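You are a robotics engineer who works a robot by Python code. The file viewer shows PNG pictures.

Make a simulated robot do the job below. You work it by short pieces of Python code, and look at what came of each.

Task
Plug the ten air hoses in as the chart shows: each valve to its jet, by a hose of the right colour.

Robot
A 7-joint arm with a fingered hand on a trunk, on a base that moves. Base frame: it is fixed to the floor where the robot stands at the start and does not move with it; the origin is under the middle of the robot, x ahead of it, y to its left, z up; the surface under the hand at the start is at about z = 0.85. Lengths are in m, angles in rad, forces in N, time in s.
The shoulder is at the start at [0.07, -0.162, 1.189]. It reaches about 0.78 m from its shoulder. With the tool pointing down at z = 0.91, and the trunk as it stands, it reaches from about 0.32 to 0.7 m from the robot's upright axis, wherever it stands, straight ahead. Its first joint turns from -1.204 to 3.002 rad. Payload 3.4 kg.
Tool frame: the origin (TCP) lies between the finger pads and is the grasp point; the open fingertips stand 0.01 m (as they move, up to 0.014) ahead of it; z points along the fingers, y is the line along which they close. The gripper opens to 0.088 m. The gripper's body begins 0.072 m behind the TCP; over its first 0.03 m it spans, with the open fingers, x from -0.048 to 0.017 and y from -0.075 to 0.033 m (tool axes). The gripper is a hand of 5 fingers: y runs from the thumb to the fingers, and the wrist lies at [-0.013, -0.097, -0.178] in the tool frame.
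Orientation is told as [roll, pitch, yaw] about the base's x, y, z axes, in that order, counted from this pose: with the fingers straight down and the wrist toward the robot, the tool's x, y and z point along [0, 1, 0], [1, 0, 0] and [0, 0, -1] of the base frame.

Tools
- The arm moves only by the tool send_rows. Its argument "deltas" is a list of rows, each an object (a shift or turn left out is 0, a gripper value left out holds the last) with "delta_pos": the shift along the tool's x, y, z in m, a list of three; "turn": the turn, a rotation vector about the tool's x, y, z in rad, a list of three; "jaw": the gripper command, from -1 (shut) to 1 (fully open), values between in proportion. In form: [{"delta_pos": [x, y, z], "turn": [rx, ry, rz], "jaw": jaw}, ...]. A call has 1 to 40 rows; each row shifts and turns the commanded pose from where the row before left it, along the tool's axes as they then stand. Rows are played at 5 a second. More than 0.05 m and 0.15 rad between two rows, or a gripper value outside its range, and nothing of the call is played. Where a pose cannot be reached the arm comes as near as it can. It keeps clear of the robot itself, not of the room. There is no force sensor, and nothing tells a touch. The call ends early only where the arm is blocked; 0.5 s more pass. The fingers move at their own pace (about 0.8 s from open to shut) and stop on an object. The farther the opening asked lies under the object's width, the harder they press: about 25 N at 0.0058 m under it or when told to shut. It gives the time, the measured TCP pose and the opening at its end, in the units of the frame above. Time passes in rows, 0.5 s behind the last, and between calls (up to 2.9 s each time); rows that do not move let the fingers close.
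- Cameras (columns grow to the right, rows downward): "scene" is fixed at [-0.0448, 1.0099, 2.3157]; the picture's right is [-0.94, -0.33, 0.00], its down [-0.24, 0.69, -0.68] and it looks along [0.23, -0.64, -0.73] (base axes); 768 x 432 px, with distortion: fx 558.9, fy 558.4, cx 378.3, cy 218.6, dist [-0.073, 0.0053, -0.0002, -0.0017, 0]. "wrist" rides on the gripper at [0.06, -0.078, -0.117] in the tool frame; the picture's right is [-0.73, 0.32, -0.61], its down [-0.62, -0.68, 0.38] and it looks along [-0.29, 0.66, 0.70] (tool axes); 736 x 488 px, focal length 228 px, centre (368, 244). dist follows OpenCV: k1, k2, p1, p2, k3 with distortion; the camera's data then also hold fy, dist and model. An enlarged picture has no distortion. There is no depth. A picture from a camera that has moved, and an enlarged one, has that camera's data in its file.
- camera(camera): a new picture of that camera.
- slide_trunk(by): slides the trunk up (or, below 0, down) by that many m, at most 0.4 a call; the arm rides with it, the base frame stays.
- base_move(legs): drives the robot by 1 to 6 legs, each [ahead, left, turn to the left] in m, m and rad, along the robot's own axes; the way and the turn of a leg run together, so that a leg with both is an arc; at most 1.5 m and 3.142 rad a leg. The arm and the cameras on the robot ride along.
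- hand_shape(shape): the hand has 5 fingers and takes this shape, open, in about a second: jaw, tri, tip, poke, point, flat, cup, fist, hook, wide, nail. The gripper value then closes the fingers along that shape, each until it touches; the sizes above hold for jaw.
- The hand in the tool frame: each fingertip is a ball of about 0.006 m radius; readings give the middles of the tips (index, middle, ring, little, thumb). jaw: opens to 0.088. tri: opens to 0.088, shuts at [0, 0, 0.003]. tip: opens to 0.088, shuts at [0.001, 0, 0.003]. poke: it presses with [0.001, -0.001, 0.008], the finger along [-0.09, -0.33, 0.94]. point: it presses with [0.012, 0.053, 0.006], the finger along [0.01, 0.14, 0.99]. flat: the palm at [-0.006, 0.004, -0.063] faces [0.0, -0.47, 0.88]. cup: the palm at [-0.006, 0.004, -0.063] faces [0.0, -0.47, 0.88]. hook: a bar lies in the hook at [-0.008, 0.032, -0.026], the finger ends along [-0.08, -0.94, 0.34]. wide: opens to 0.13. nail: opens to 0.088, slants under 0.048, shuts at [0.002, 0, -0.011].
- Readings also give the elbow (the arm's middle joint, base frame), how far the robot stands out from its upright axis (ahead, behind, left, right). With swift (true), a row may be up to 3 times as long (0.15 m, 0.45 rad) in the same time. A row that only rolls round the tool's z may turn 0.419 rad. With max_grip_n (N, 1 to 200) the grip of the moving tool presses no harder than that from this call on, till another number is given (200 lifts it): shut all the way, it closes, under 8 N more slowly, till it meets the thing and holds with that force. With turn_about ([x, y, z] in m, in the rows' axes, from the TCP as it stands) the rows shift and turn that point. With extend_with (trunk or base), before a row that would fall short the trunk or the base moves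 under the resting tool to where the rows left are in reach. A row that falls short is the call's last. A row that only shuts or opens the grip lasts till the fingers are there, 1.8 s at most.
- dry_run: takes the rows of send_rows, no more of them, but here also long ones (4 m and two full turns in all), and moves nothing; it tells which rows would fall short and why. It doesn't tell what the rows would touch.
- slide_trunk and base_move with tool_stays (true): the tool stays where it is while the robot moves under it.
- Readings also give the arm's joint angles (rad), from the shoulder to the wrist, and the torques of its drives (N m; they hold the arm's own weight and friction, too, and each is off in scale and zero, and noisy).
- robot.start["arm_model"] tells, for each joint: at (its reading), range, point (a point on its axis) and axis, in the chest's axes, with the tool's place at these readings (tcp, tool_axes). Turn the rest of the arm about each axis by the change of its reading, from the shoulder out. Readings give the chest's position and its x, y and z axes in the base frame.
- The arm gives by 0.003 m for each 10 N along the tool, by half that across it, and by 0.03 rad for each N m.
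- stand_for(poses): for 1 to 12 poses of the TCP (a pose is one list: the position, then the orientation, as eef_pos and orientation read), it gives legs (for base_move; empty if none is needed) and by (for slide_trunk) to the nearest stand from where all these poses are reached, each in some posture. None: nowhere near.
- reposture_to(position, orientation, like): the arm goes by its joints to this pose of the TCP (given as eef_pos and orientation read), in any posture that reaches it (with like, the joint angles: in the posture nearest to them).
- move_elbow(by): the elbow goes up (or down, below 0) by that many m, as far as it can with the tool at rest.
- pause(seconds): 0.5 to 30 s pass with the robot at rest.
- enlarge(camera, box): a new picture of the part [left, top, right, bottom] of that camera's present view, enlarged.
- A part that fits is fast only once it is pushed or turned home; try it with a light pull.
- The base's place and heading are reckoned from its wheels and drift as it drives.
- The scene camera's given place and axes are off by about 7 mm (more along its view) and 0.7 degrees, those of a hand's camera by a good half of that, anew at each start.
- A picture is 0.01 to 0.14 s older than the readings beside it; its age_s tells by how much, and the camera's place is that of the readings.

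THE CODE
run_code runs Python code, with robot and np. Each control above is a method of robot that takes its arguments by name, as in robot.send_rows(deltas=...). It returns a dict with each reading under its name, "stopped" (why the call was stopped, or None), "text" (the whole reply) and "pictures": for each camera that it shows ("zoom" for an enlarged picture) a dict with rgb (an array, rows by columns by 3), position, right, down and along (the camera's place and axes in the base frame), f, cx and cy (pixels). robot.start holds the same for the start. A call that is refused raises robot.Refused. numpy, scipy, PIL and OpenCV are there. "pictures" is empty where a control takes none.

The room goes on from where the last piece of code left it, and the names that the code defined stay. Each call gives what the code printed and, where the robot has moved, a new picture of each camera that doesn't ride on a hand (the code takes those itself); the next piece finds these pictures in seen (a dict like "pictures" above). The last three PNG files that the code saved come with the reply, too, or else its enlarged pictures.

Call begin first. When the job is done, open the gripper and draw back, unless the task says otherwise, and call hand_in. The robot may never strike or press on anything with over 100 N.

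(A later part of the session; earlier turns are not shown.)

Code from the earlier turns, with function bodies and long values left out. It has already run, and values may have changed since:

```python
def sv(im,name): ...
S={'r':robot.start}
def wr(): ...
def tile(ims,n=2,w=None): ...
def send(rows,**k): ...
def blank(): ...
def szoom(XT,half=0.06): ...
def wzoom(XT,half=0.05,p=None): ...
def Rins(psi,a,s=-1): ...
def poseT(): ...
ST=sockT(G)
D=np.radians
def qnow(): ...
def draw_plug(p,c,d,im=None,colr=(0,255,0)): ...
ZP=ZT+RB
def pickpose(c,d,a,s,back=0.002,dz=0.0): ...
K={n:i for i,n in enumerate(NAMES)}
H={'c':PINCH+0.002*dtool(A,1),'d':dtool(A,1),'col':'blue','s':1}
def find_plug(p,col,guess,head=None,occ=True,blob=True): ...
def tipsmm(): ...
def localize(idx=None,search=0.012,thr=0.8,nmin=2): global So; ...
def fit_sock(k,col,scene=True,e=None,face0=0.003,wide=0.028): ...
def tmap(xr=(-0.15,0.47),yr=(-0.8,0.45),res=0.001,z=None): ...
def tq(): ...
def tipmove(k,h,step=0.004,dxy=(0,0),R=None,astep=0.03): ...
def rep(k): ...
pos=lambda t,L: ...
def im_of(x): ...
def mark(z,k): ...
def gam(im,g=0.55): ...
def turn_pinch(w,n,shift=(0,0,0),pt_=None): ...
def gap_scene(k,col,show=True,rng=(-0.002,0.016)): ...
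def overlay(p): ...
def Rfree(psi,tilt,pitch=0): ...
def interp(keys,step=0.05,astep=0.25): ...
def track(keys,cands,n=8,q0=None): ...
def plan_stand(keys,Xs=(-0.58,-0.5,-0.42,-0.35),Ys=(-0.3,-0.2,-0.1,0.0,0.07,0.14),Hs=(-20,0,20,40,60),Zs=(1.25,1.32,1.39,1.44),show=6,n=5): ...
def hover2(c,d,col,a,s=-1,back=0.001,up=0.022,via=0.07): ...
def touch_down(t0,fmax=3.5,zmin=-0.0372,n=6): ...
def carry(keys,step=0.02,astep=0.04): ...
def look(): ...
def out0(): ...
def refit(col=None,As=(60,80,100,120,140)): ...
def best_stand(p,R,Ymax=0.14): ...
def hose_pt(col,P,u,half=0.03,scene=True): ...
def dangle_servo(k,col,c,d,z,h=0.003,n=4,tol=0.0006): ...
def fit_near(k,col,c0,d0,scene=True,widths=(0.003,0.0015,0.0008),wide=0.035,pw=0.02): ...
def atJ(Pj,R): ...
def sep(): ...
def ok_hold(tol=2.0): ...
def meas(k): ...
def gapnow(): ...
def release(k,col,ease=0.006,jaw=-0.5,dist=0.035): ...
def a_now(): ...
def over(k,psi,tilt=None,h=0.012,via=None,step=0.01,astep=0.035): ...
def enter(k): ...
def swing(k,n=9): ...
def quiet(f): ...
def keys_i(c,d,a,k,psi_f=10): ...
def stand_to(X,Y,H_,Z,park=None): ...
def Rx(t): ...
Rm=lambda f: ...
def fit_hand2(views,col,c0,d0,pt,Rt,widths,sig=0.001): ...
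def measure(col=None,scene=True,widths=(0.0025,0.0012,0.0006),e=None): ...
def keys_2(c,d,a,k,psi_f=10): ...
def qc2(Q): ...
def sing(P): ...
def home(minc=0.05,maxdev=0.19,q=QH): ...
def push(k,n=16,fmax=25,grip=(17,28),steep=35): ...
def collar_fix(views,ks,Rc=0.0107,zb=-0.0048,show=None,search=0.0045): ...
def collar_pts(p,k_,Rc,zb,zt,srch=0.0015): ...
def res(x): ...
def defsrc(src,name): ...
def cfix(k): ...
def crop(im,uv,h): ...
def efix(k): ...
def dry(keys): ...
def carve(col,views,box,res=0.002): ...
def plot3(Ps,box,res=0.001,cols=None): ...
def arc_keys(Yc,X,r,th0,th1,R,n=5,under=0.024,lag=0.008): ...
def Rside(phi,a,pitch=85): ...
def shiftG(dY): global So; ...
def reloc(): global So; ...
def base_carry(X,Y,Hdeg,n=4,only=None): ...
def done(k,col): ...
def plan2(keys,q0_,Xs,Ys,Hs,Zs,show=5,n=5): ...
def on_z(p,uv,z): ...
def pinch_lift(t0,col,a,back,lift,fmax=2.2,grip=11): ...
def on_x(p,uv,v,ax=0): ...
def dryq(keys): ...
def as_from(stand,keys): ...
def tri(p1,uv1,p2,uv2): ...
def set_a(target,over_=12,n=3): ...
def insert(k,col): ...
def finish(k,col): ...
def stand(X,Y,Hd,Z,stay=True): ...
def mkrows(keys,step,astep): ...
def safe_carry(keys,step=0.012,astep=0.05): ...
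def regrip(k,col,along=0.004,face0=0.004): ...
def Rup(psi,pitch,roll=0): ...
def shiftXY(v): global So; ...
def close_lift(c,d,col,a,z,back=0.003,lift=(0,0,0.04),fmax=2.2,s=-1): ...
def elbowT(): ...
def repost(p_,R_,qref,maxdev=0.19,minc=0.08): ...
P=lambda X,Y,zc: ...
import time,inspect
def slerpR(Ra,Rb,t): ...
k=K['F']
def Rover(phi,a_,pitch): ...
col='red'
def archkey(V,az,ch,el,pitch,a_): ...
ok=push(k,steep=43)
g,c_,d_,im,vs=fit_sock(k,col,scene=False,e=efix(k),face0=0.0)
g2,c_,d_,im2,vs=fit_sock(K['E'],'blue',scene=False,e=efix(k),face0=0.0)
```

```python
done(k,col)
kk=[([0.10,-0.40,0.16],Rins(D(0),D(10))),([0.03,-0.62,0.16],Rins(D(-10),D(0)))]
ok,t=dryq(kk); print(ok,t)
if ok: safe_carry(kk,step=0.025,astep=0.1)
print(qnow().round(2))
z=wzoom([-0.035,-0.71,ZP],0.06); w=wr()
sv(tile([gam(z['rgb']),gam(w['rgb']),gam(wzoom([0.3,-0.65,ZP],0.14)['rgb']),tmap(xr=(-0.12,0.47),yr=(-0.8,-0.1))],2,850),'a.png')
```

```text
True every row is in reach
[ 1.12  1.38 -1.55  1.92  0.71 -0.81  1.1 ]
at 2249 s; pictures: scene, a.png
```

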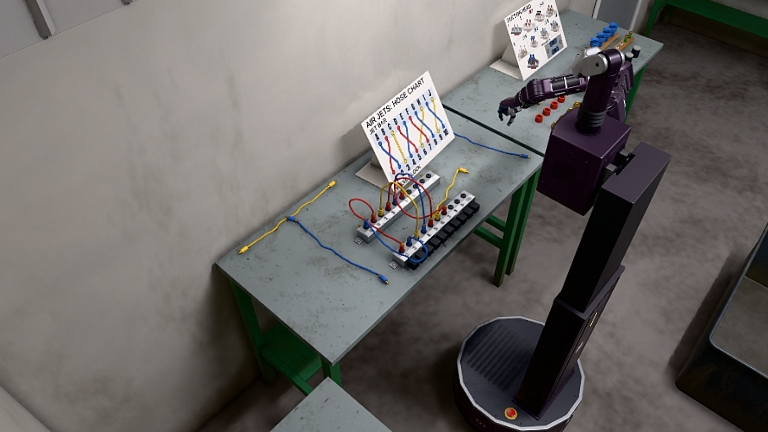

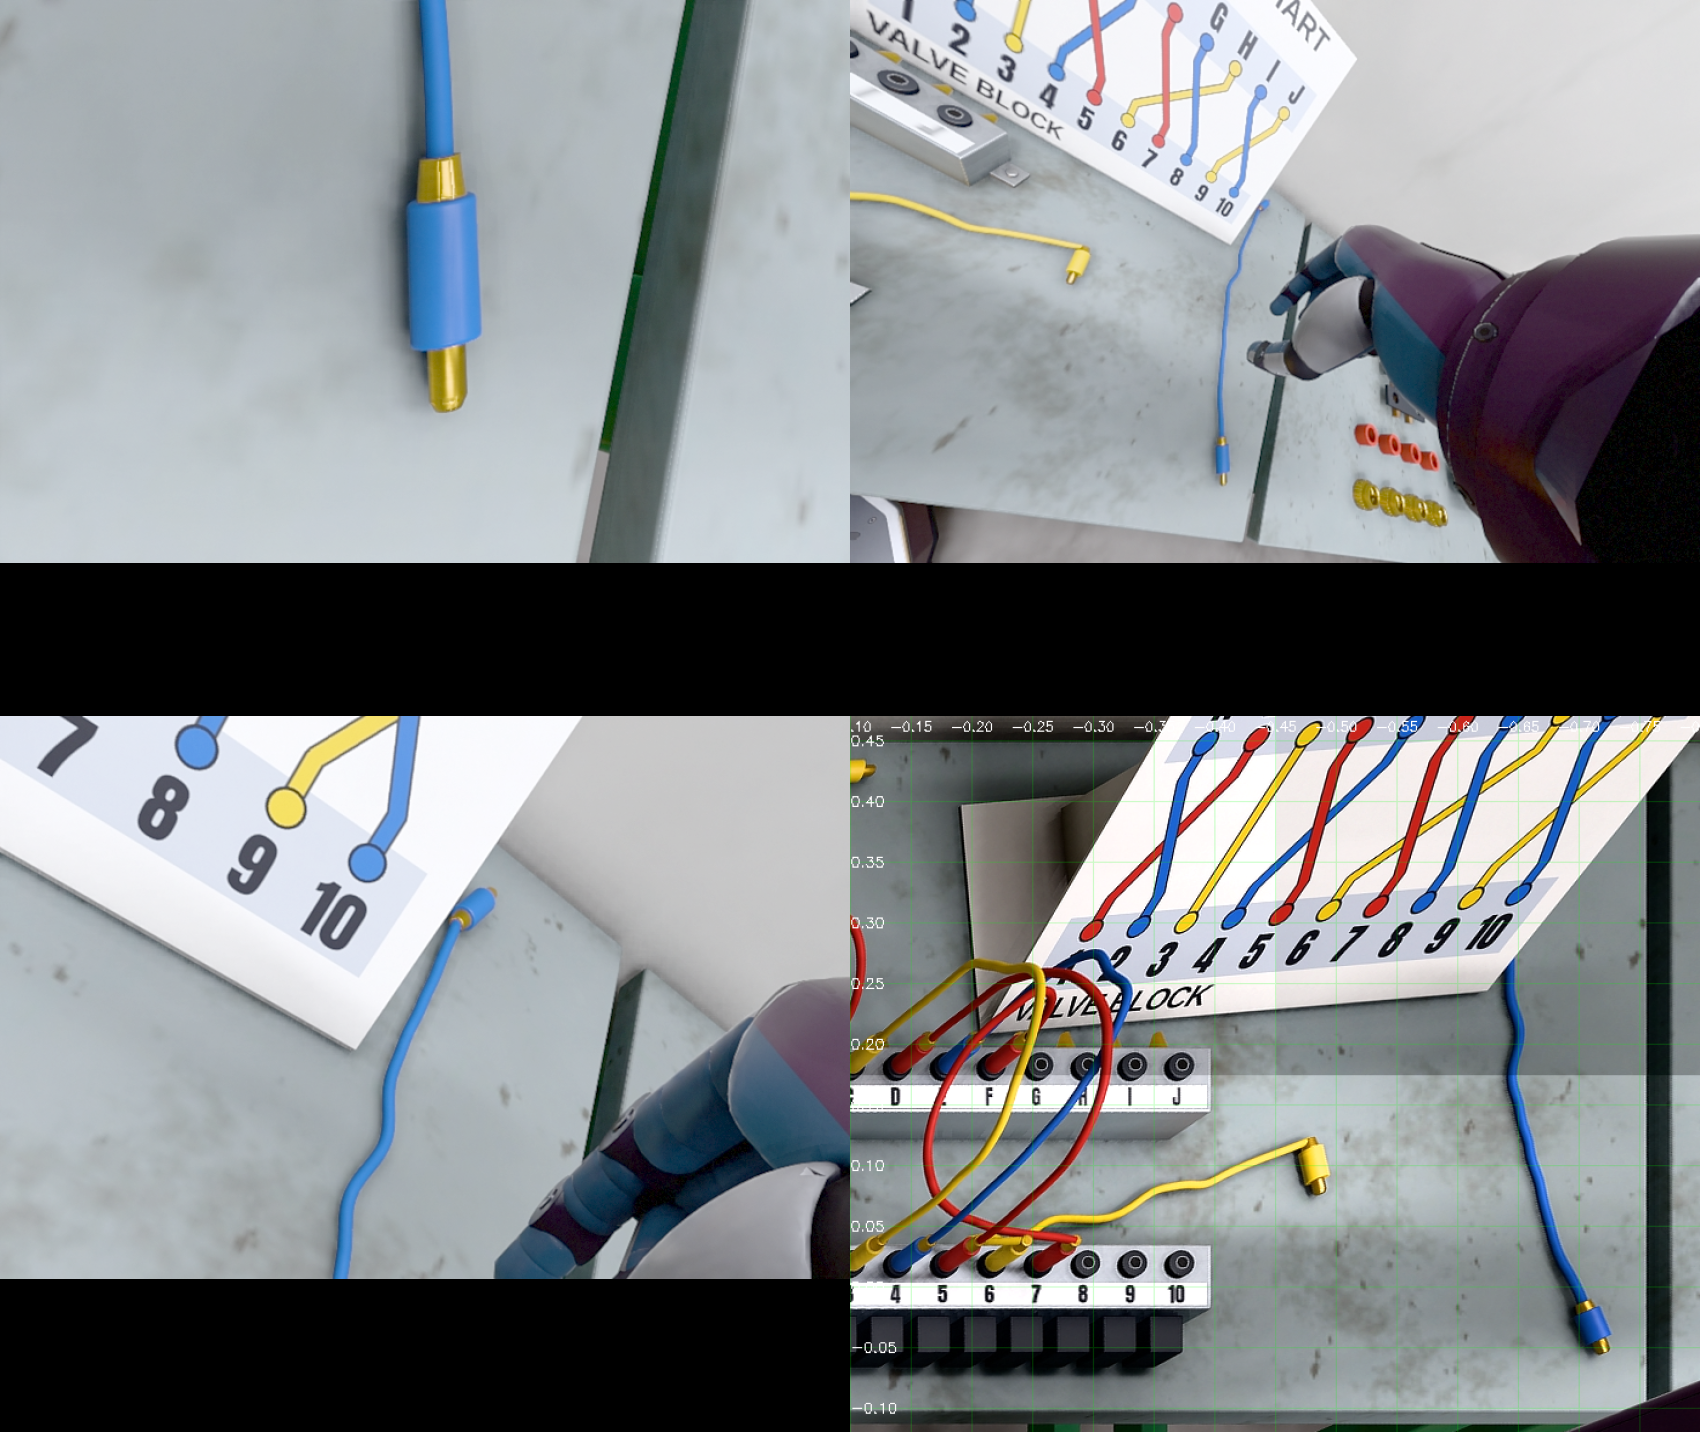

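```python
col='blue'; k=K['8']
c,d,e=find_plug(z,col,np.array([-0.035,-0.71,ZP]),D(-158)); print(c.round(4),d.round(3),e,np.degrees(np.arctan2(d[1],d[0])))
a=D(80); pg,Rg=pickpose(c,d,a,-1,0.002)
Ra=Rside(5,70,80)
k1=[(pg,Rg),(pg+[-0.01,0,0.04],Rg),([-0.05,-0.705,0.12],slerpR(Rg,Ra,0.55)),([-0.05,-0.69,0.24],Ra)]
k2=[([-0.03,-0.55,0.25],Rside(-28,60,80)),([-0.02,-0.40,0.19],Rside(-52,48,75)),([-0.01,-0.32,0.13],Rside(-58,42,45)),(ST[k]+[0,-0.01,0.05],Rside(-45,38,3)),(ST[k]+[0,0,0.01],Rins(D(-35),D(33)))]
t0=time.time()
plan_stand(k1+k2,Xs=(-0.62,-0.55,-0.48,-0.41),Ys=(-0.7,-0.62,-0.54,-0.46,-0.38),Hs=(-20,0,20,40,60),Zs=(1.32,1.38,1.44))
plan_stand(k1,Xs=(-0.62,-0.55,-0.48,-0.41),Ys=(-0.7,-0.62,-0.54,-0.46,-0.38),Hs=(-20,0,20,40,60),Zs=(1.32,1.38,1.44))
print(time.time()-t0); blank()
```

```text
[-0.032  -0.7131 -0.0381] [-0.923 -0.385  0.   ] 0.24076813467918873 -157.3252436747659
here [24.77 29.   24.59 23.67]
[-0.48 -0.54] 20 1.38 score 7.38 worst 4.55 [ 1.15  0.67 -2.28  1.45 -2.15  1.26 -0.44] [ 1.11 -0.28 -2.4   0.85 -2.47  1.1  -0.08]
[-0.48 -0.46] 0 1.32 score 8.03 worst 5.69 [ 1.37  0.5  -2.37  1.5  -2.12  1.27 -0.65] [ 1.28 -0.35 -2.34  1.22 -2.56  1.19 -0.12]
[-0.55 -0.54] 20 1.38 score 10.07 worst 7.68 [ 1.1   0.61 -2.14  1.12  1.06 -1.22  2.4 ] [ 0.83 -0.37 -1.12  0.2  -0.33 -0.79  2.48]
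[-0.55 -0.54] 40 1.38 score 18.32 worst 12.57 [ 0.97  1.03 -2.08  1.32 -2.1   1.12 -0.58] [ 1.06  0.27 -1.99  1.01 -2.72  1.14 -0.16]
[-0.48 -0.46] 40 1.44 score 20.39 worst 13.83 [ 0.61  1.05 -1.95  1.27 -2.31  0.95 -0.42] [ 1.08  0.24 -2.46  1.26  0.45 -1.2  -2.79]
[-0.62 -0.62] 60 1.38 score 20.91 worst 14.43 [ 0.77  1.13 -1.93  1.02 -1.82  1.   -0.76] [ 0.99  0.38 -1.82  0.48 -2.54  0.84 -0.39]
here [25.74 28.22 25.62 25.25]
[-0.55 -0.62] 20 1.44 score 4.16 worst 2.77 [ 0.84  0.21 -1.84  0.44  0.98 -1.18  2.16] [ 1.02  1.15 -1.5   1.33  2.45 -1.09  1.11]
[-0.55 -0.54] 20 1.44 score 4.19 worst 2.82 [ 0.88  0.44 -2.01  0.69  1.05 -1.09  2.24] [ 1.    1.22 -1.53  1.16  2.54 -1.26  0.92]
[-0.48 -0.54] 0 1.44 score 4.60 worst 3.18 [ 0.9   0.17 -2.06  0.81  0.87 -1.23  2.31] [ 1.18  0.95 -1.69  1.36  2.4  -1.17  1.07]
[-0.55 -0.62] 20 1.38 score 4.74 worst 3.01 [ 1.15  0.38 -2.26  1.   -1.9   1.24 -0.69] [ 1.34  1.23 -1.76  1.47 -0.63  1.09 -1.95]
[-0.55 -0.54] 0 1.38 score 4.92 worst 3.04 [ 1.07  0.11 -2.15  0.69 -2.04  1.22 -1.01] [ 1.43  0.78 -1.87  1.06 -0.55  1.34 -2.12]
[-0.48 -0.54] 20 1.44 score 4.97 worst 3.05 [ 0.92  0.57 -2.12  1.14  0.93 -1.19  2.59] [ 0.86  1.42 -1.49  1.53  2.53 -1.07  0.93]
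6.684961795806885
at 2249 s; pictures: n.png
```

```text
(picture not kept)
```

```python
cand,QS=plan2(k2,[1.0,1.2,-1.5,1.2,2.5,-1.2,1.0],(-0.68,-0.62,-0.55,-0.48),(-0.46,-0.38,-0.3,-0.22,-0.14),(-20,0,20),(1.32,1.38,1.44))
print(QS[::3].round(2))
S1=(-0.55,-0.58,20,1.44)
cand1,QS1=plan2([([0.0,-0.62,0.16],Rins(D(-10),0)),(pg+[0,0,0.1],Rg)]+k1,qnow(),(-0.58,-0.55,-0.52),(-0.62,-0.58,-0.54),(10,20,30),(1.41,1.44))
print(QS1[::3].round(2))
blank()
```

```text
[-0.48 -0.3 ] 0 1.44 score 2.47 worst 1.58 [ 1.05  1.19 -1.52  1.36  2.43 -1.07  1.18] [ 0.32  0.14 -1.04  1.2  -0.49 -0.86  2.15]
[-0.55 -0.3 ] 0 1.44 score 2.92 worst 2.12 [ 1.12  0.94 -1.49  0.94  2.43 -1.25  1.13] [ 0.58  0.06 -1.23  0.84 -0.33 -0.72  2.29]
[-0.48 -0.3 ] -20 1.38 score 2.94 worst 1.79 [ 1.28  0.74 -1.52  1.22  2.29 -1.25  1.37] [ 0.66 -0.03 -1.6   1.23 -0.17 -1.    2.23]
[-0.55 -0.3 ] 0 1.38 score 3.34 worst 2.28 [ 1.23  1.03 -1.48  1.1   2.39 -1.28  1.28] [ 0.69  0.21 -1.38  1.21 -0.12 -0.97  2.27]
[-0.62 -0.38] 20 1.38 score 3.38 worst 2.31 [ 1.14  1.28 -1.46  1.13  2.5  -1.15  1.3 ] [ 0.66  0.24 -1.03  0.96 -0.16 -0.9   2.21]
[[ 1.05  1.19 -1.52  1.36  2.43 -1.07  1.18]
 [ 0.83  1.07 -1.35  1.68  1.93 -0.64  1.76]
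 [ 0.64  0.77 -1.21  1.82  0.75 -0.83  2.6 ]
 [ 0.43  0.41 -1.1   1.66  0.02 -1.12  2.44]
 [ 0.32  0.14 -1.04  1.2  -0.49 -0.86  2.15]]
[-0.55 -0.54] 20 1.44 score 5.03 worst 3.17 [ 1.    0.99 -1.56  1.83  0.44 -1.21  1.7 ] [ 1.03  1.22 -1.58  1.16  2.56 -1.26  0.9 ]
[-0.58 -0.58] 30 1.44 score 5.07 worst 3.25 [ 0.99  1.08 -1.55  1.77  0.48 -1.19  1.76] [ 0.83  1.32 -1.39  1.14  2.6  -1.23  0.91]
[-0.58 -0.62] 30 1.44 score 5.38 worst 3.34 [ 1.01  0.97 -1.54  1.73  0.49 -1.26  1.77] [ 0.89  1.29 -1.42  1.23  2.57 -1.13  1.  ]
[-0.58 -0.54] 20 1.41 score 5.68 worst 3.71 [ 1.08  0.98 -1.53  1.77  0.54 -1.2   1.59] [ 1.19  1.17 -1.67  1.04  2.58 -1.35  0.93]
[-0.55 -0.58] 30 1.44 score 5.74 worst 3.52 [ 0.97  1.1  -1.56  1.9   0.43 -1.26  1.83] [ 0.77  1.42 -1.4   1.32  2.63 -1.12  0.9 ]
[[ 1.    0.99 -1.56  1.83  0.44 -1.21  1.7 ]
 [ 1.11  0.84 -1.84  1.59  0.68 -1.4   2.2 ]
 [ 1.05  0.59 -2.1   1.06  1.05 -1.21  2.38]
 [ 1.11  0.77 -2.05  1.28  1.09 -1.1   2.32]
 [ 1.15  1.14 -1.84  1.4   1.73 -0.87  1.59]
 [ 1.03  1.22 -1.58  1.16  2.56 -1.26  0.9 ]]
at 2249 s; pictures: n.png
```

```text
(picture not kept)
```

```python
safe_carry([([0.02,-0.52,0.17],Rins(D(-10),D(5)))],step=0.025,astep=0.1)
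stand(-0.55,-0.56,20,1.44,stay=True)
p=localize(search=0.018)
print(dryq([(pg+[0,0,0.1],Rg)]+k1))
sv(overlay(wr()),'a.png')
```

```text
base [-0.5511 -0.5655  0.3547] None
chest 1.443 [ 1.04  0.64 -1.49  1.62  0.47 -1.31  1.72] [ 0.021 -0.515  0.173]
localized ['9', 'G', 'H', 'I', 'J'] res 0.03 shift [-1.7  3.1  0.1] turn [-0.5  2.2 -7.4]
(True, 'every row is in reach')
at 2262 s; pictures: scene, a.png
```

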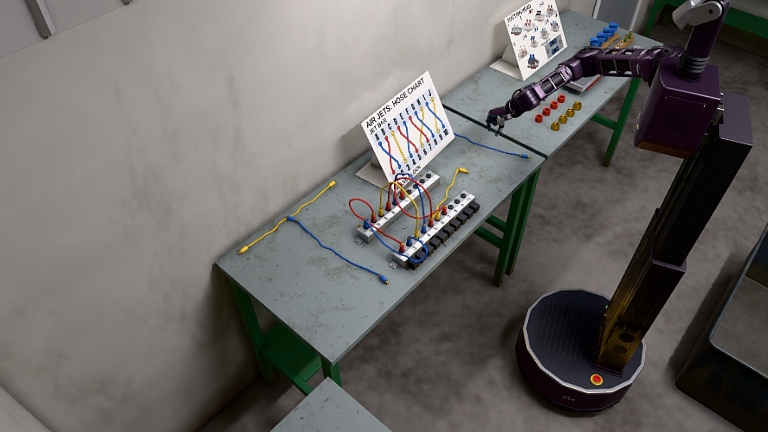

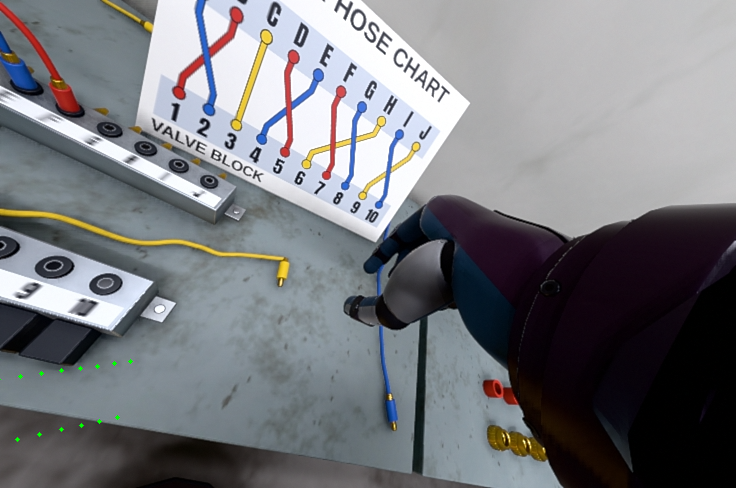

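```python
a=D(78)
c,d,z=hover2(c,d,col,a,s=-1,back=0.002,via=0.08)
im0=draw_plug(z,c,d)
close_lift(c,d,col,a,z,back=0.002,lift=(-0.008,0.0,0.03))
send([{'jaw':-1}],max_grip_n=15)
sv(tile([im0,H['ims'][0],szoom(poseT()[0]+[0.1,0.0,0],0.2)['rgb']],3,650),'a.png')
```

```text
plug [-0.0321 -0.7107 -0.0381] [-0.924 -0.381  0.   ] 0.16 q [ 0.94  0.38 -2.06  0.69  1.13 -1.18  2.22]
 z -0.0329 fz 0.6
 z -0.0338 fz 0.9
 z -0.0345 fz 3.2
[[0.6, 11.5, 2.9], [-6.5, -3.3, -41.8], [-0.4, -10.9, 1.5]]
plug [-0.0383 -0.7113 -0.0063] [-0.94 -0.32  0.09] err 0.19 | tool [-0.7 -0.4  2.4] [-0.99 -0.07  0.11] a 83 out -0.2 along 1.0 sh [0. 0. 0.] 
(np.float64(0.4), np.float64(1.3))
at 2272 s; pictures: scene, a.png
```

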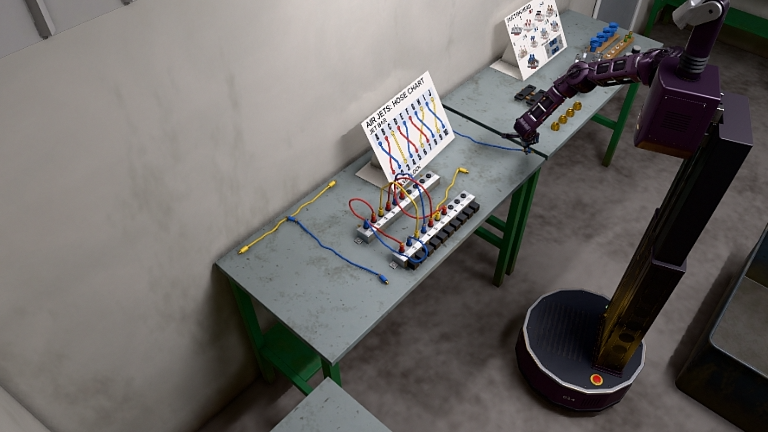

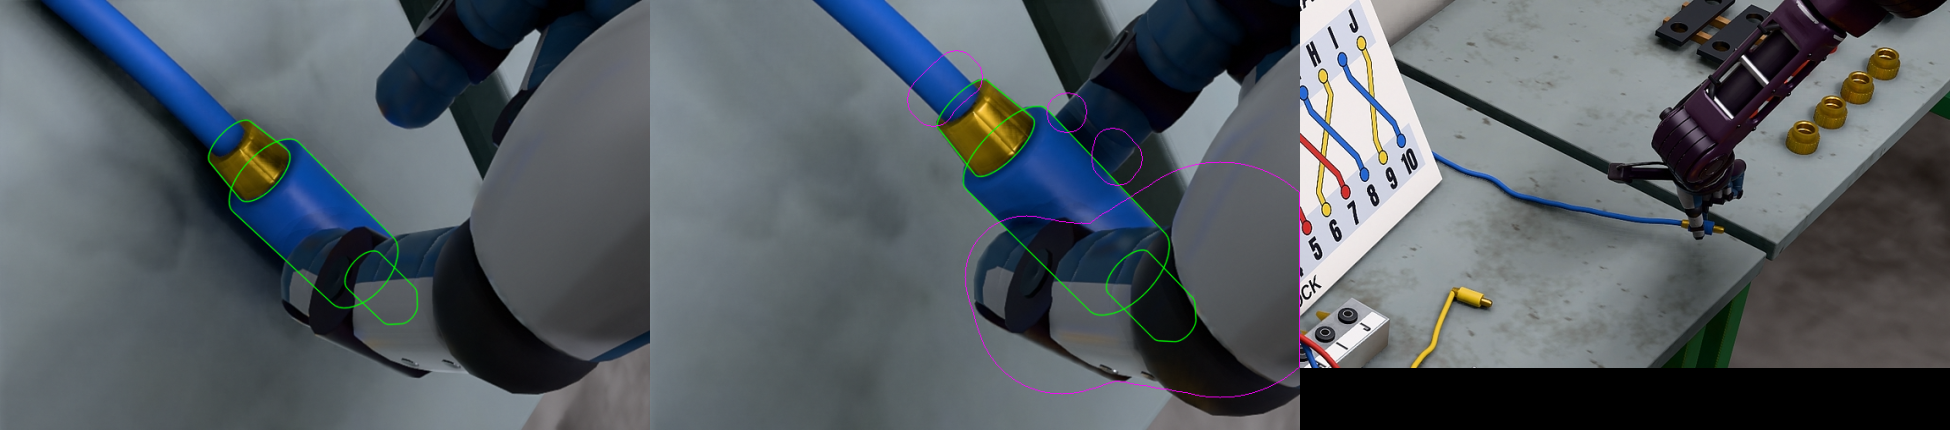

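```python
pt,Rt=poseT(); Ra=Rside(8,78,80)
kk=[([-0.06,-0.712,0.05],slerpR(Rt,Ra,0.45)),([-0.075,-0.712,0.12],slerpR(Rt,Ra,0.9)),([-0.075,-0.70,0.24],Ra)]
ok,t=dryq(kk); print(ok,t)
if ok: safe_carry(kk,step=0.008,astep=0.05)
refit(As=(a_now()+np.array([-15,0,15]))); print(qnow().round(2),tipsmm())
sv(tile([H['ims'][0],szoom([0.1,-0.66,0.06],0.28)['rgb'],gam(wr()['rgb'])],2,850),'a.png')
```

```text
True every row is in reach
plug [-0.0781 -0.7015  0.2424] [-0.99 -0.12 -0.06] err 0.28 | tool [-1.8 -0.9  2.8] [-0.96 -0.12  0.24] a 76 out -0.2 along 2.2 sh [0. 0. 0.] 
(np.float64(1.0), np.float64(3.1))
[ 0.88  1.32 -1.44  1.42  2.54 -1.07  1.01] [[-0.1, 11.0, 2.5], [-7.0, -2.0, -49.8], [0.8, -10.6, 2.0]]
at 2286 s; pictures: scene, a.png
```

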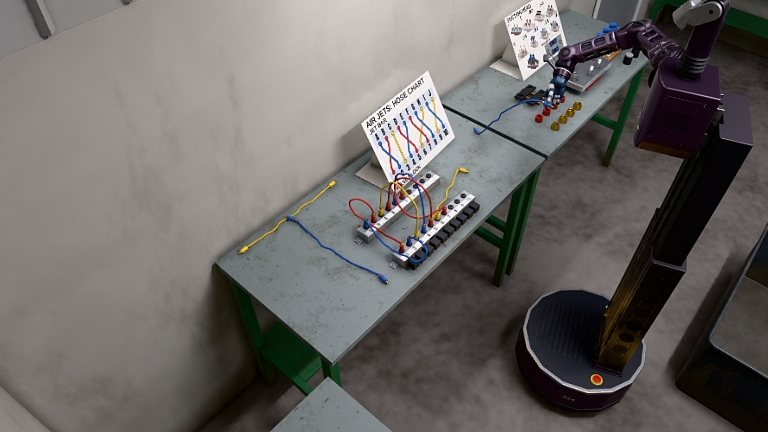

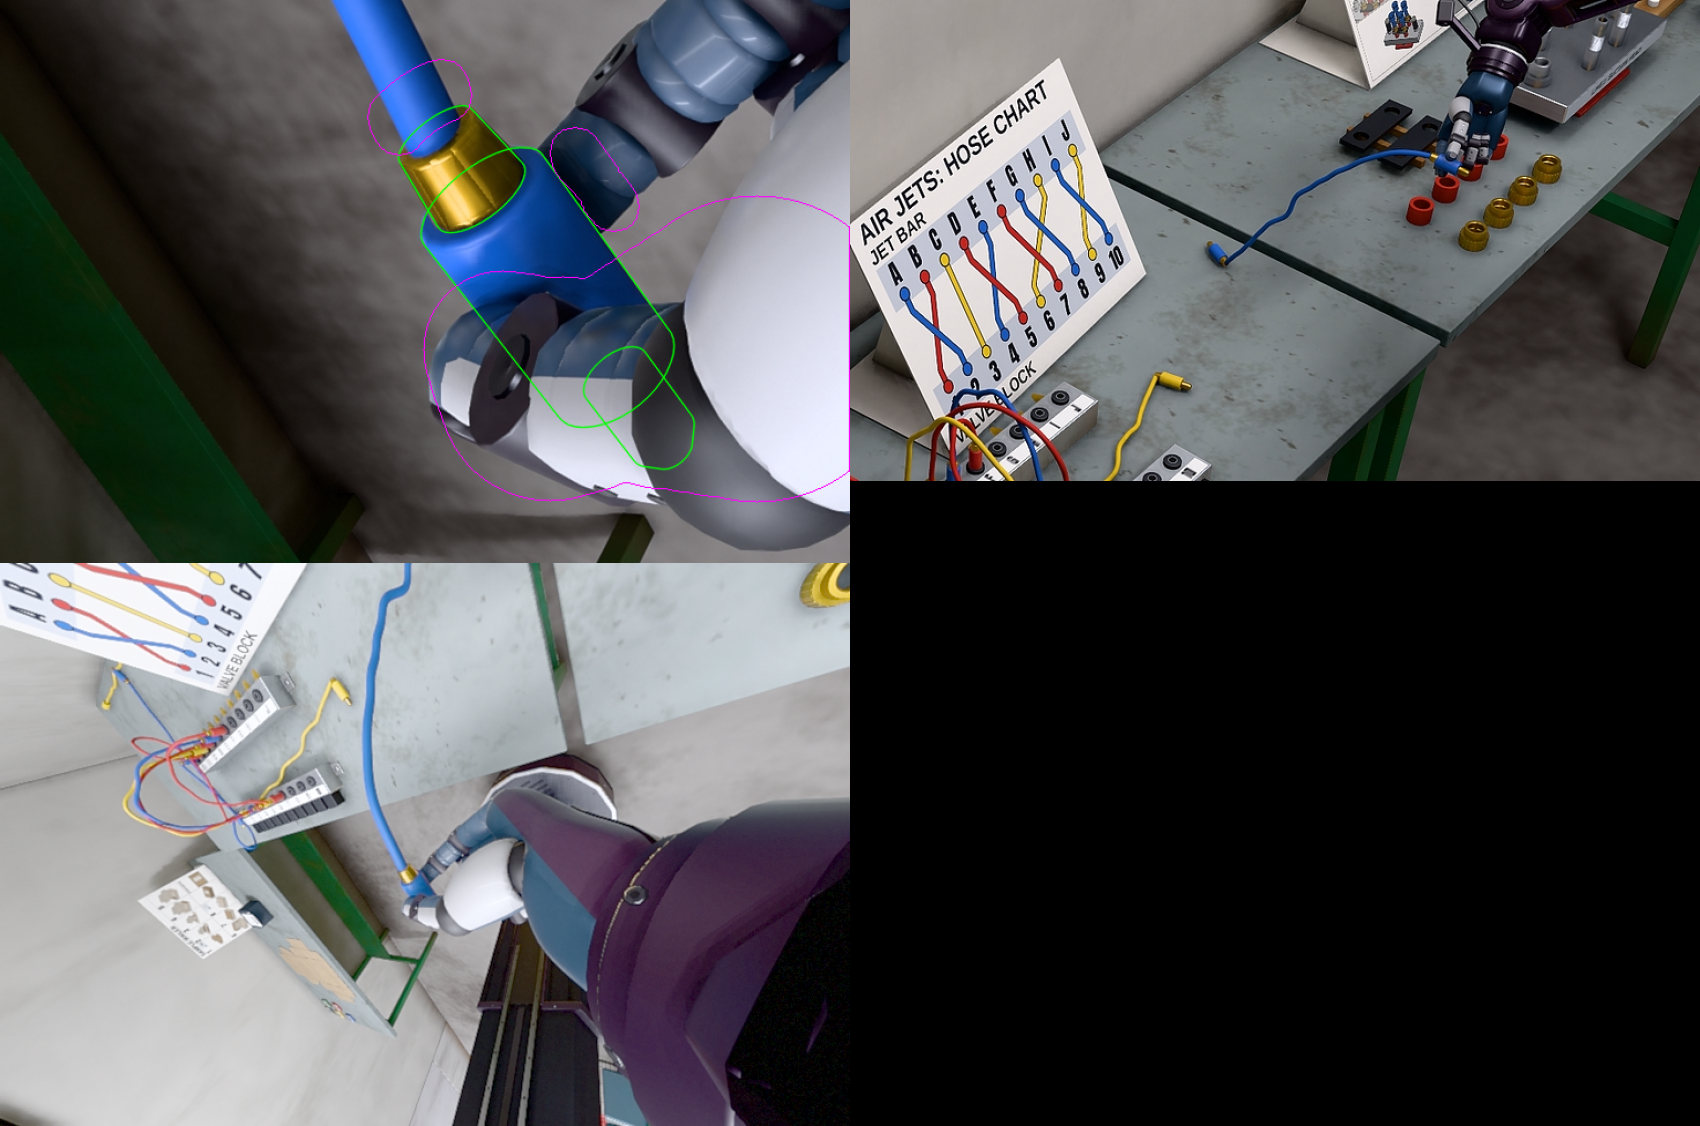

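```python
base_carry(-0.48,-0.30,0,n=3)
refit(As=(a_now()+np.array([-15,0,15]))); print(qnow().round(2))
kk=[([-0.05,-0.47,0.22],Rside(-12,72,78)),([-0.03,-0.37,0.18],Rside(-20,62,72))]
ok,t=dryq(kk); print(ok,t)
if ok: safe_carry(kk,step=0.01,astep=0.05)
refit(As=(a_now()+np.array([-30,-15,0]))); print(qnow().round(2),tipsmm())
sv(tile([H['ims'][0],szoom([0.06,-0.48,0.06],0.28)['rgb'],gam(wr()['rgb'])],2,850),'a.png')
```

```text
base [-0.481 -0.311 -0.006] tool [-0.08  -0.599  0.242] aim [-0.08  -0.592] None
plug [-0.0811 -0.5948  0.2416] [-0.93  0.36 -0.04] err 0.21 | tool [-2.  -0.6  3.5] [-0.92 -0.13  0.36] a 68 out 0.0 along 2.6 sh [0. 0. 0.] 
(np.float64(0.6), np.float64(3.2))
[ 0.88  1.32 -1.44  1.41  2.54 -1.07  1.01]
True every row is in reach
plug [-0.0331 -0.3652  0.1781] [-0.89  0.42 -0.17] err 0.32 | tool [-2.4 -0.   4.5] [-0.83 -0.13  0.54] a 57 out 0.2 along 3.3 sh [0. 0. 0.] 
(np.float64(0.3), np.float64(3.4))
[ 1.    0.85 -1.62  1.57  2.05 -0.6   1.49] [[-0.1, 11.0, 2.5], [-7.0, -2.0, -49.8], [-0.3, -12.8, 1.5]]
at 2305 s; pictures: scene, a.png
```

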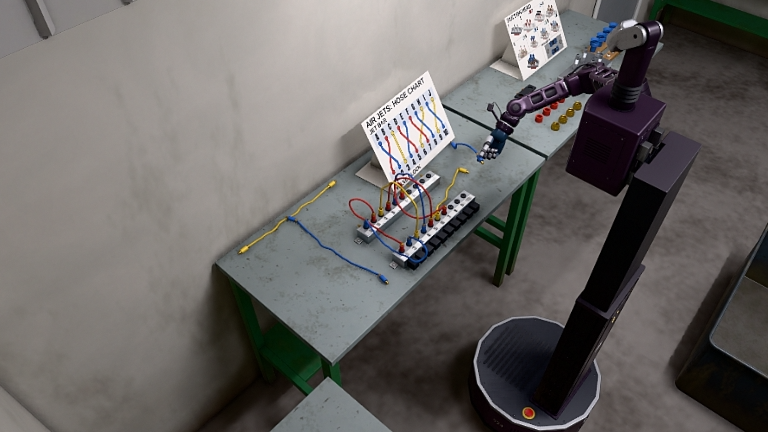

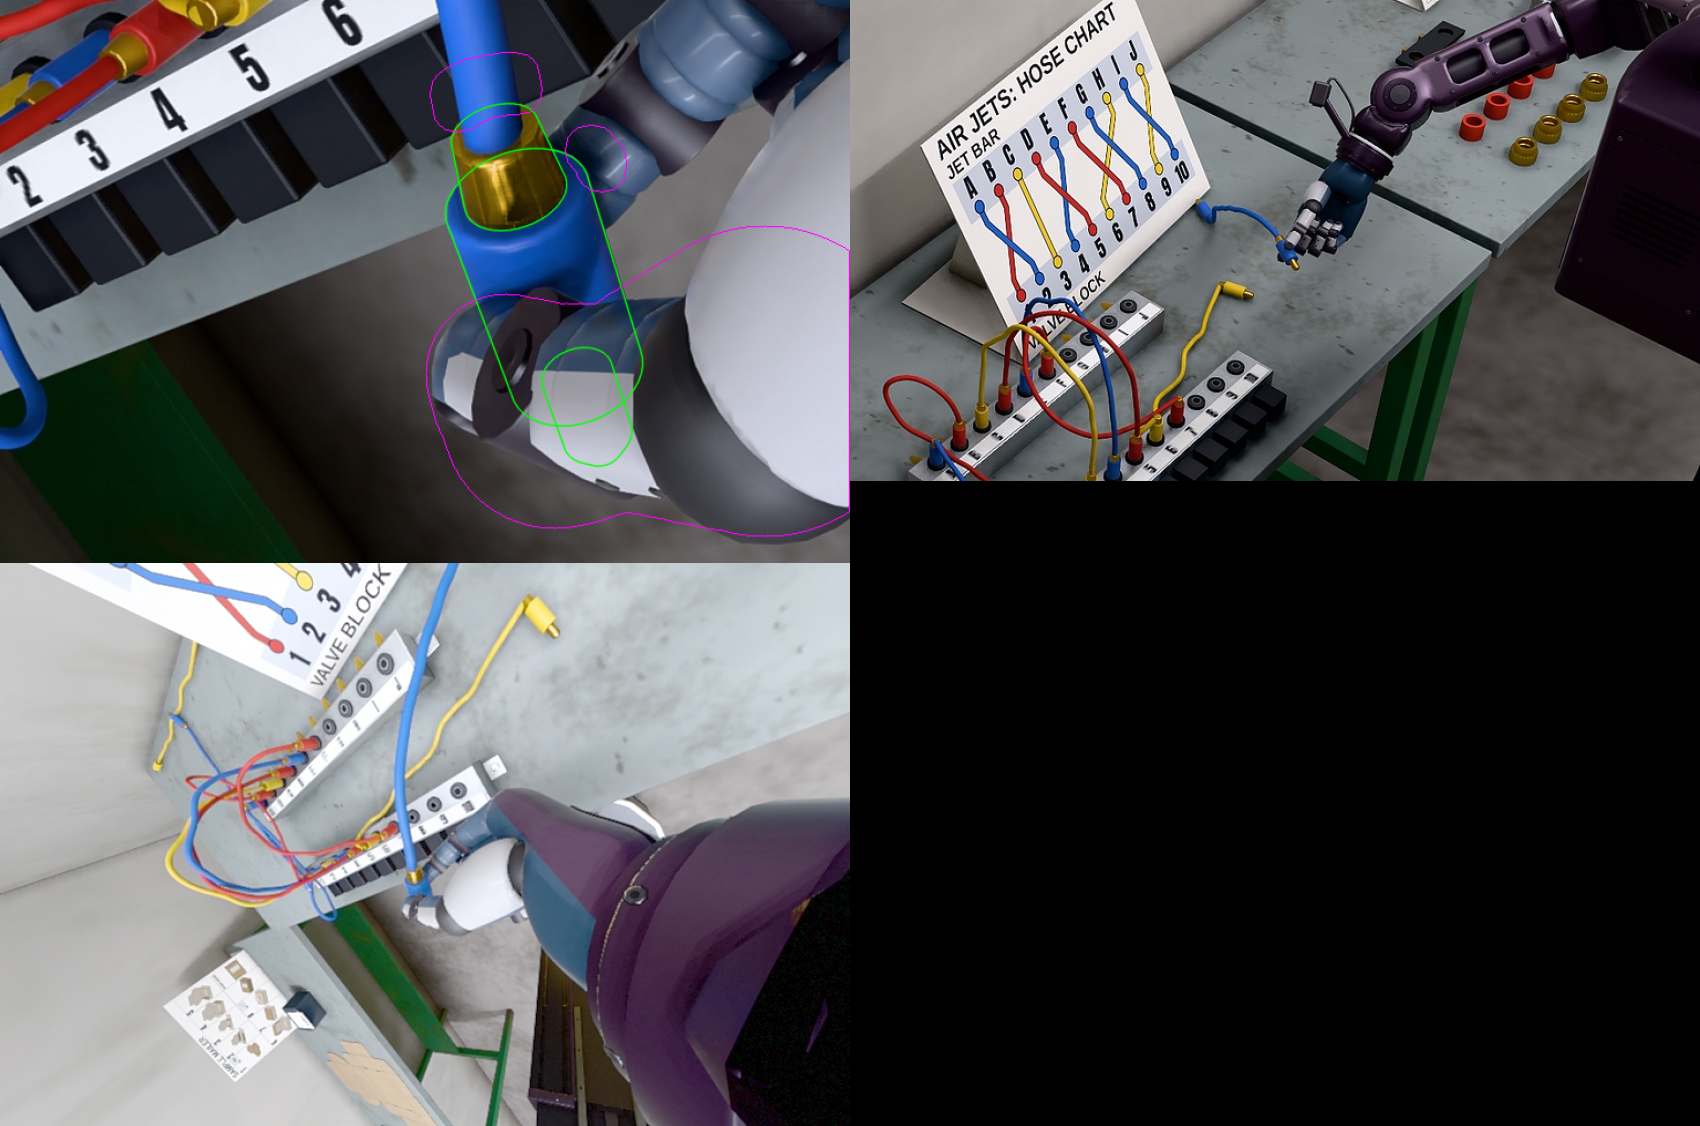

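```python
kk=[([-0.03,-0.31,0.145],Rside(-34,52,50)),([-0.015,-0.285,0.095],Rside(-40,50,22))]
tail=[(ST[k]+[0,-0.003,0.045],Rside(-40,48,2)),(ST[k]+[0,0,0.01],Rins(D(-38),D(35)))]
ok,t=dryq(kk+tail); print(ok,t)
if ok: safe_carry(kk,step=0.008,astep=0.05)
p=localize(search=0.015)
refit(As=(a_now()+np.array([-15,0,15]))); print(qnow().round(2),tipsmm())
sv(tile([H['ims'][0],szoom([0.06,-0.42,0.06],0.25)['rgb'],gam(wr()['rgb'])],2,850),'a.png')
```

```text
True every row is in reach
localized ['G', 'H', 'I', 'J'] res 0.01 shift [ 0.4 -5.1 -0. ] turn [-0.2 -0.   6.5]
plug [-0.014  -0.276   0.0893] [-0.01  0.7  -0.72] err 0.40 | tool [-2.2  0.8  7.4] [-0.3  -0.16  0.94] a 18 out -0.8 along 5.3 sh [0. 0. 0.] 
(np.float64(-0.6), np.float64(4.2))
[ 0.51  0.48 -1.31  1.67 -0.1  -0.92  2.62] [[-0.1, 11.0, 2.5], [-7.0, -2.0, -49.8], [-0.3, -12.8, 1.5]]
at 2318 s; pictures: scene, a.png
```

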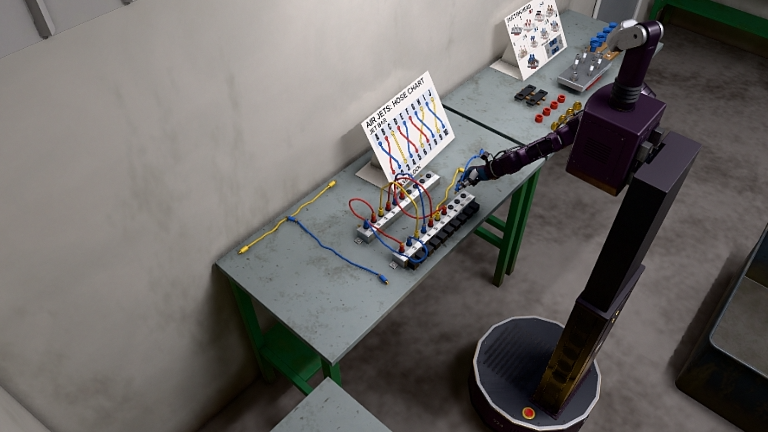

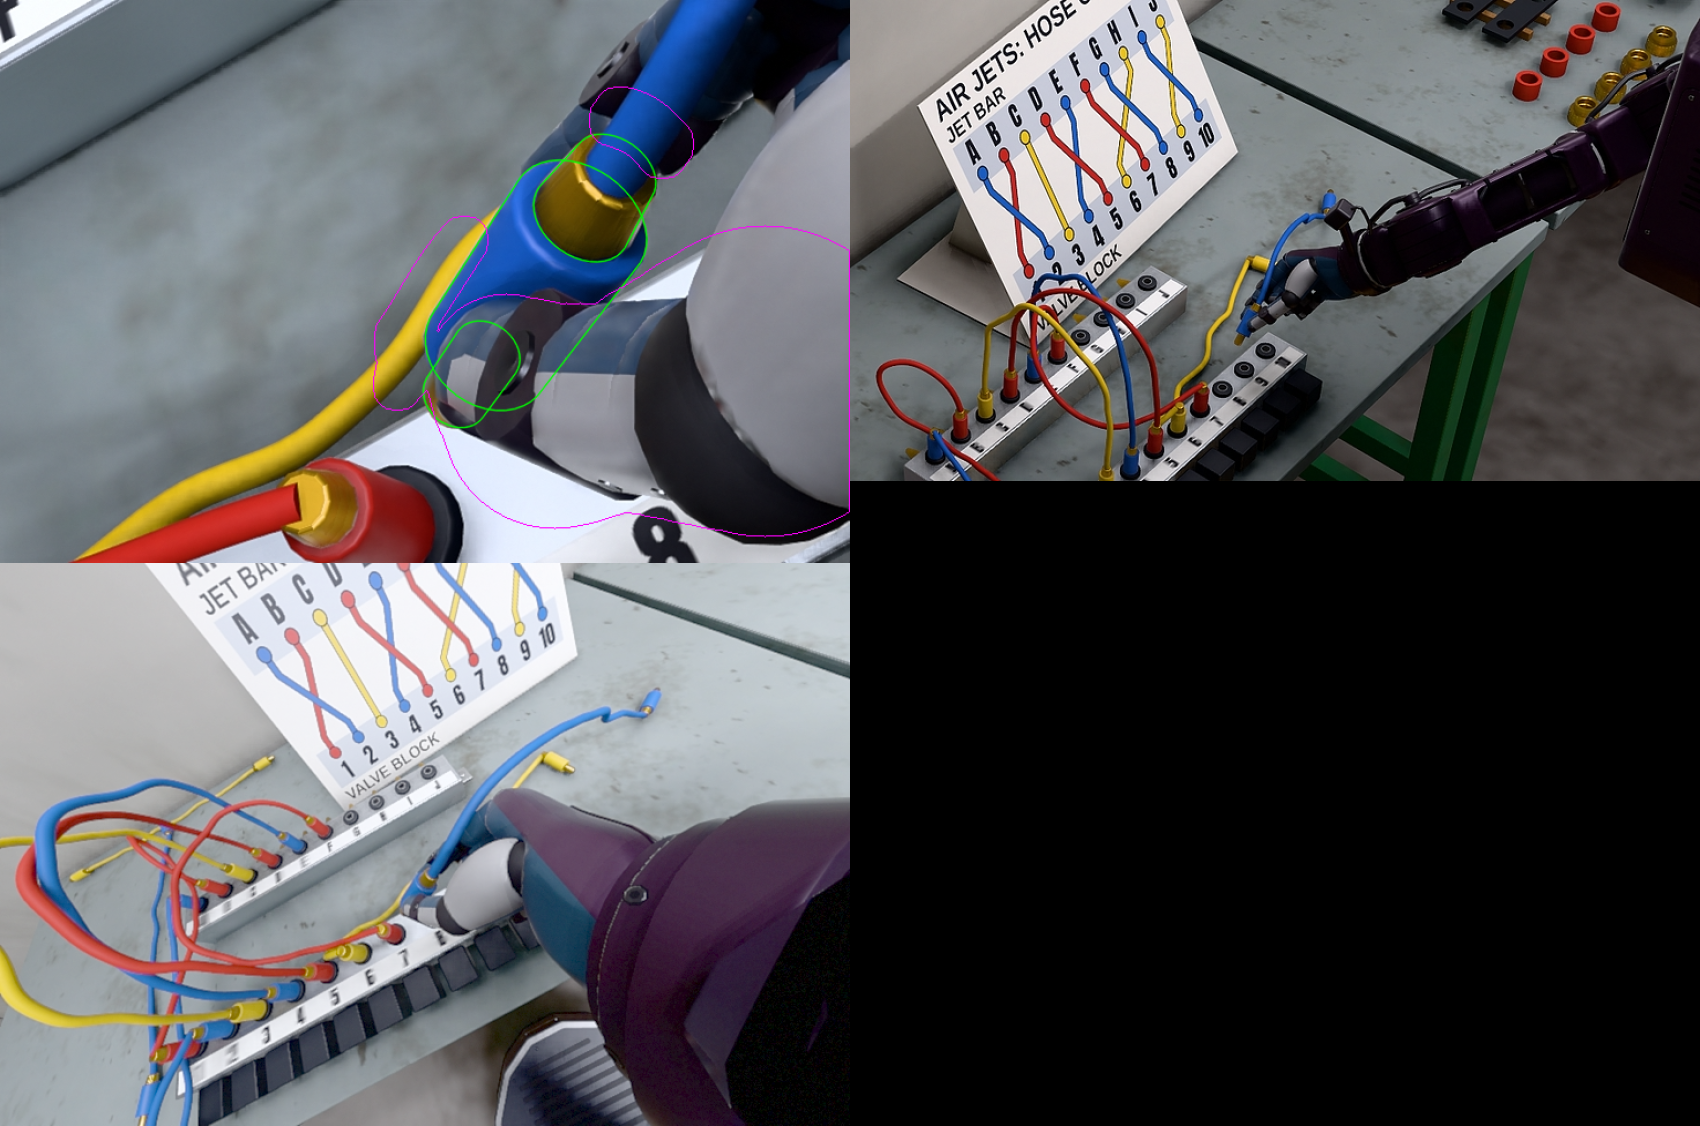

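```python
for ph in (-75,-68,-60,-52):
    kk=[([-0.01,-0.275,0.085],Rside(ph,28,22)),(ST[k]+[0,-0.003,0.055],Rside(ph,24,0))]
    ok,t=dryq(kk+[(ST[k]+[0,0,0.025],Rside(ph,24,-6)),(ST[k]+[0,0,0.01],Rside(ph,33,0))]); print(ph,ok,t)
    if ok: break
if ok: safe_carry(kk,step=0.006,astep=0.05)
refit(As=(a_now()+np.array([-8,5,20,35]))); print(qnow().round(2),tipsmm())
meas(k)
sv(tile(H['ims'][:2]+[szoom([0.06,-0.42,0.06],0.25)['rgb'],gam(wr()['rgb'])],2,850),'a.png')
```

```text
-75 False would fall short: row 2, 3, 4, 5, 6 (row 2: joint 6, 7 at its end (1 is at the shoulder); short by 0.001 m and 0.07 rad; another posture of the arm re
-68 False would fall short: row 4, 5, 6 (row 4: the arm would meet the robot's body; short by 0.016 m and 0.192 rad; another posture of the arm reaches the last
-60 True every row is in reach
plug [-0.0006 -0.267   0.0467] [ 0.04  0.19 -0.98] err 0.35 | tool [-2.   0.3  8. ] [-0.28 -0.14  0.95] a 16 out -0.7 along 5.8 sh [0. 0. 0.] 
(np.float64(-0.6), np.float64(5.4))
[ 1.04 -0.06 -2.15  1.21  0.54 -1.41  3.01] [[-0.1, 11.0, 2.5], [-7.2, -2.0, -49.7], [0.0, -10.8, 2.2]]
plug [ 0.0014 -0.2678  0.0461] [ 0.05  0.19 -0.98] err 0.34 | tool [-2.   0.2  8. ] [-0.28 -0.14  0.95] a 16 out -0.7 along 5.8 sh [-0.3  0.  -0.1] e
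   tip ball [ 2.4  0.4 25. ] tilt 11.1 gap 33.4 tips [[-0.1, 11.0, 2.5], [0.0, -10.8, 2.2]]
at 2332 s; pictures: scene, a.png
```

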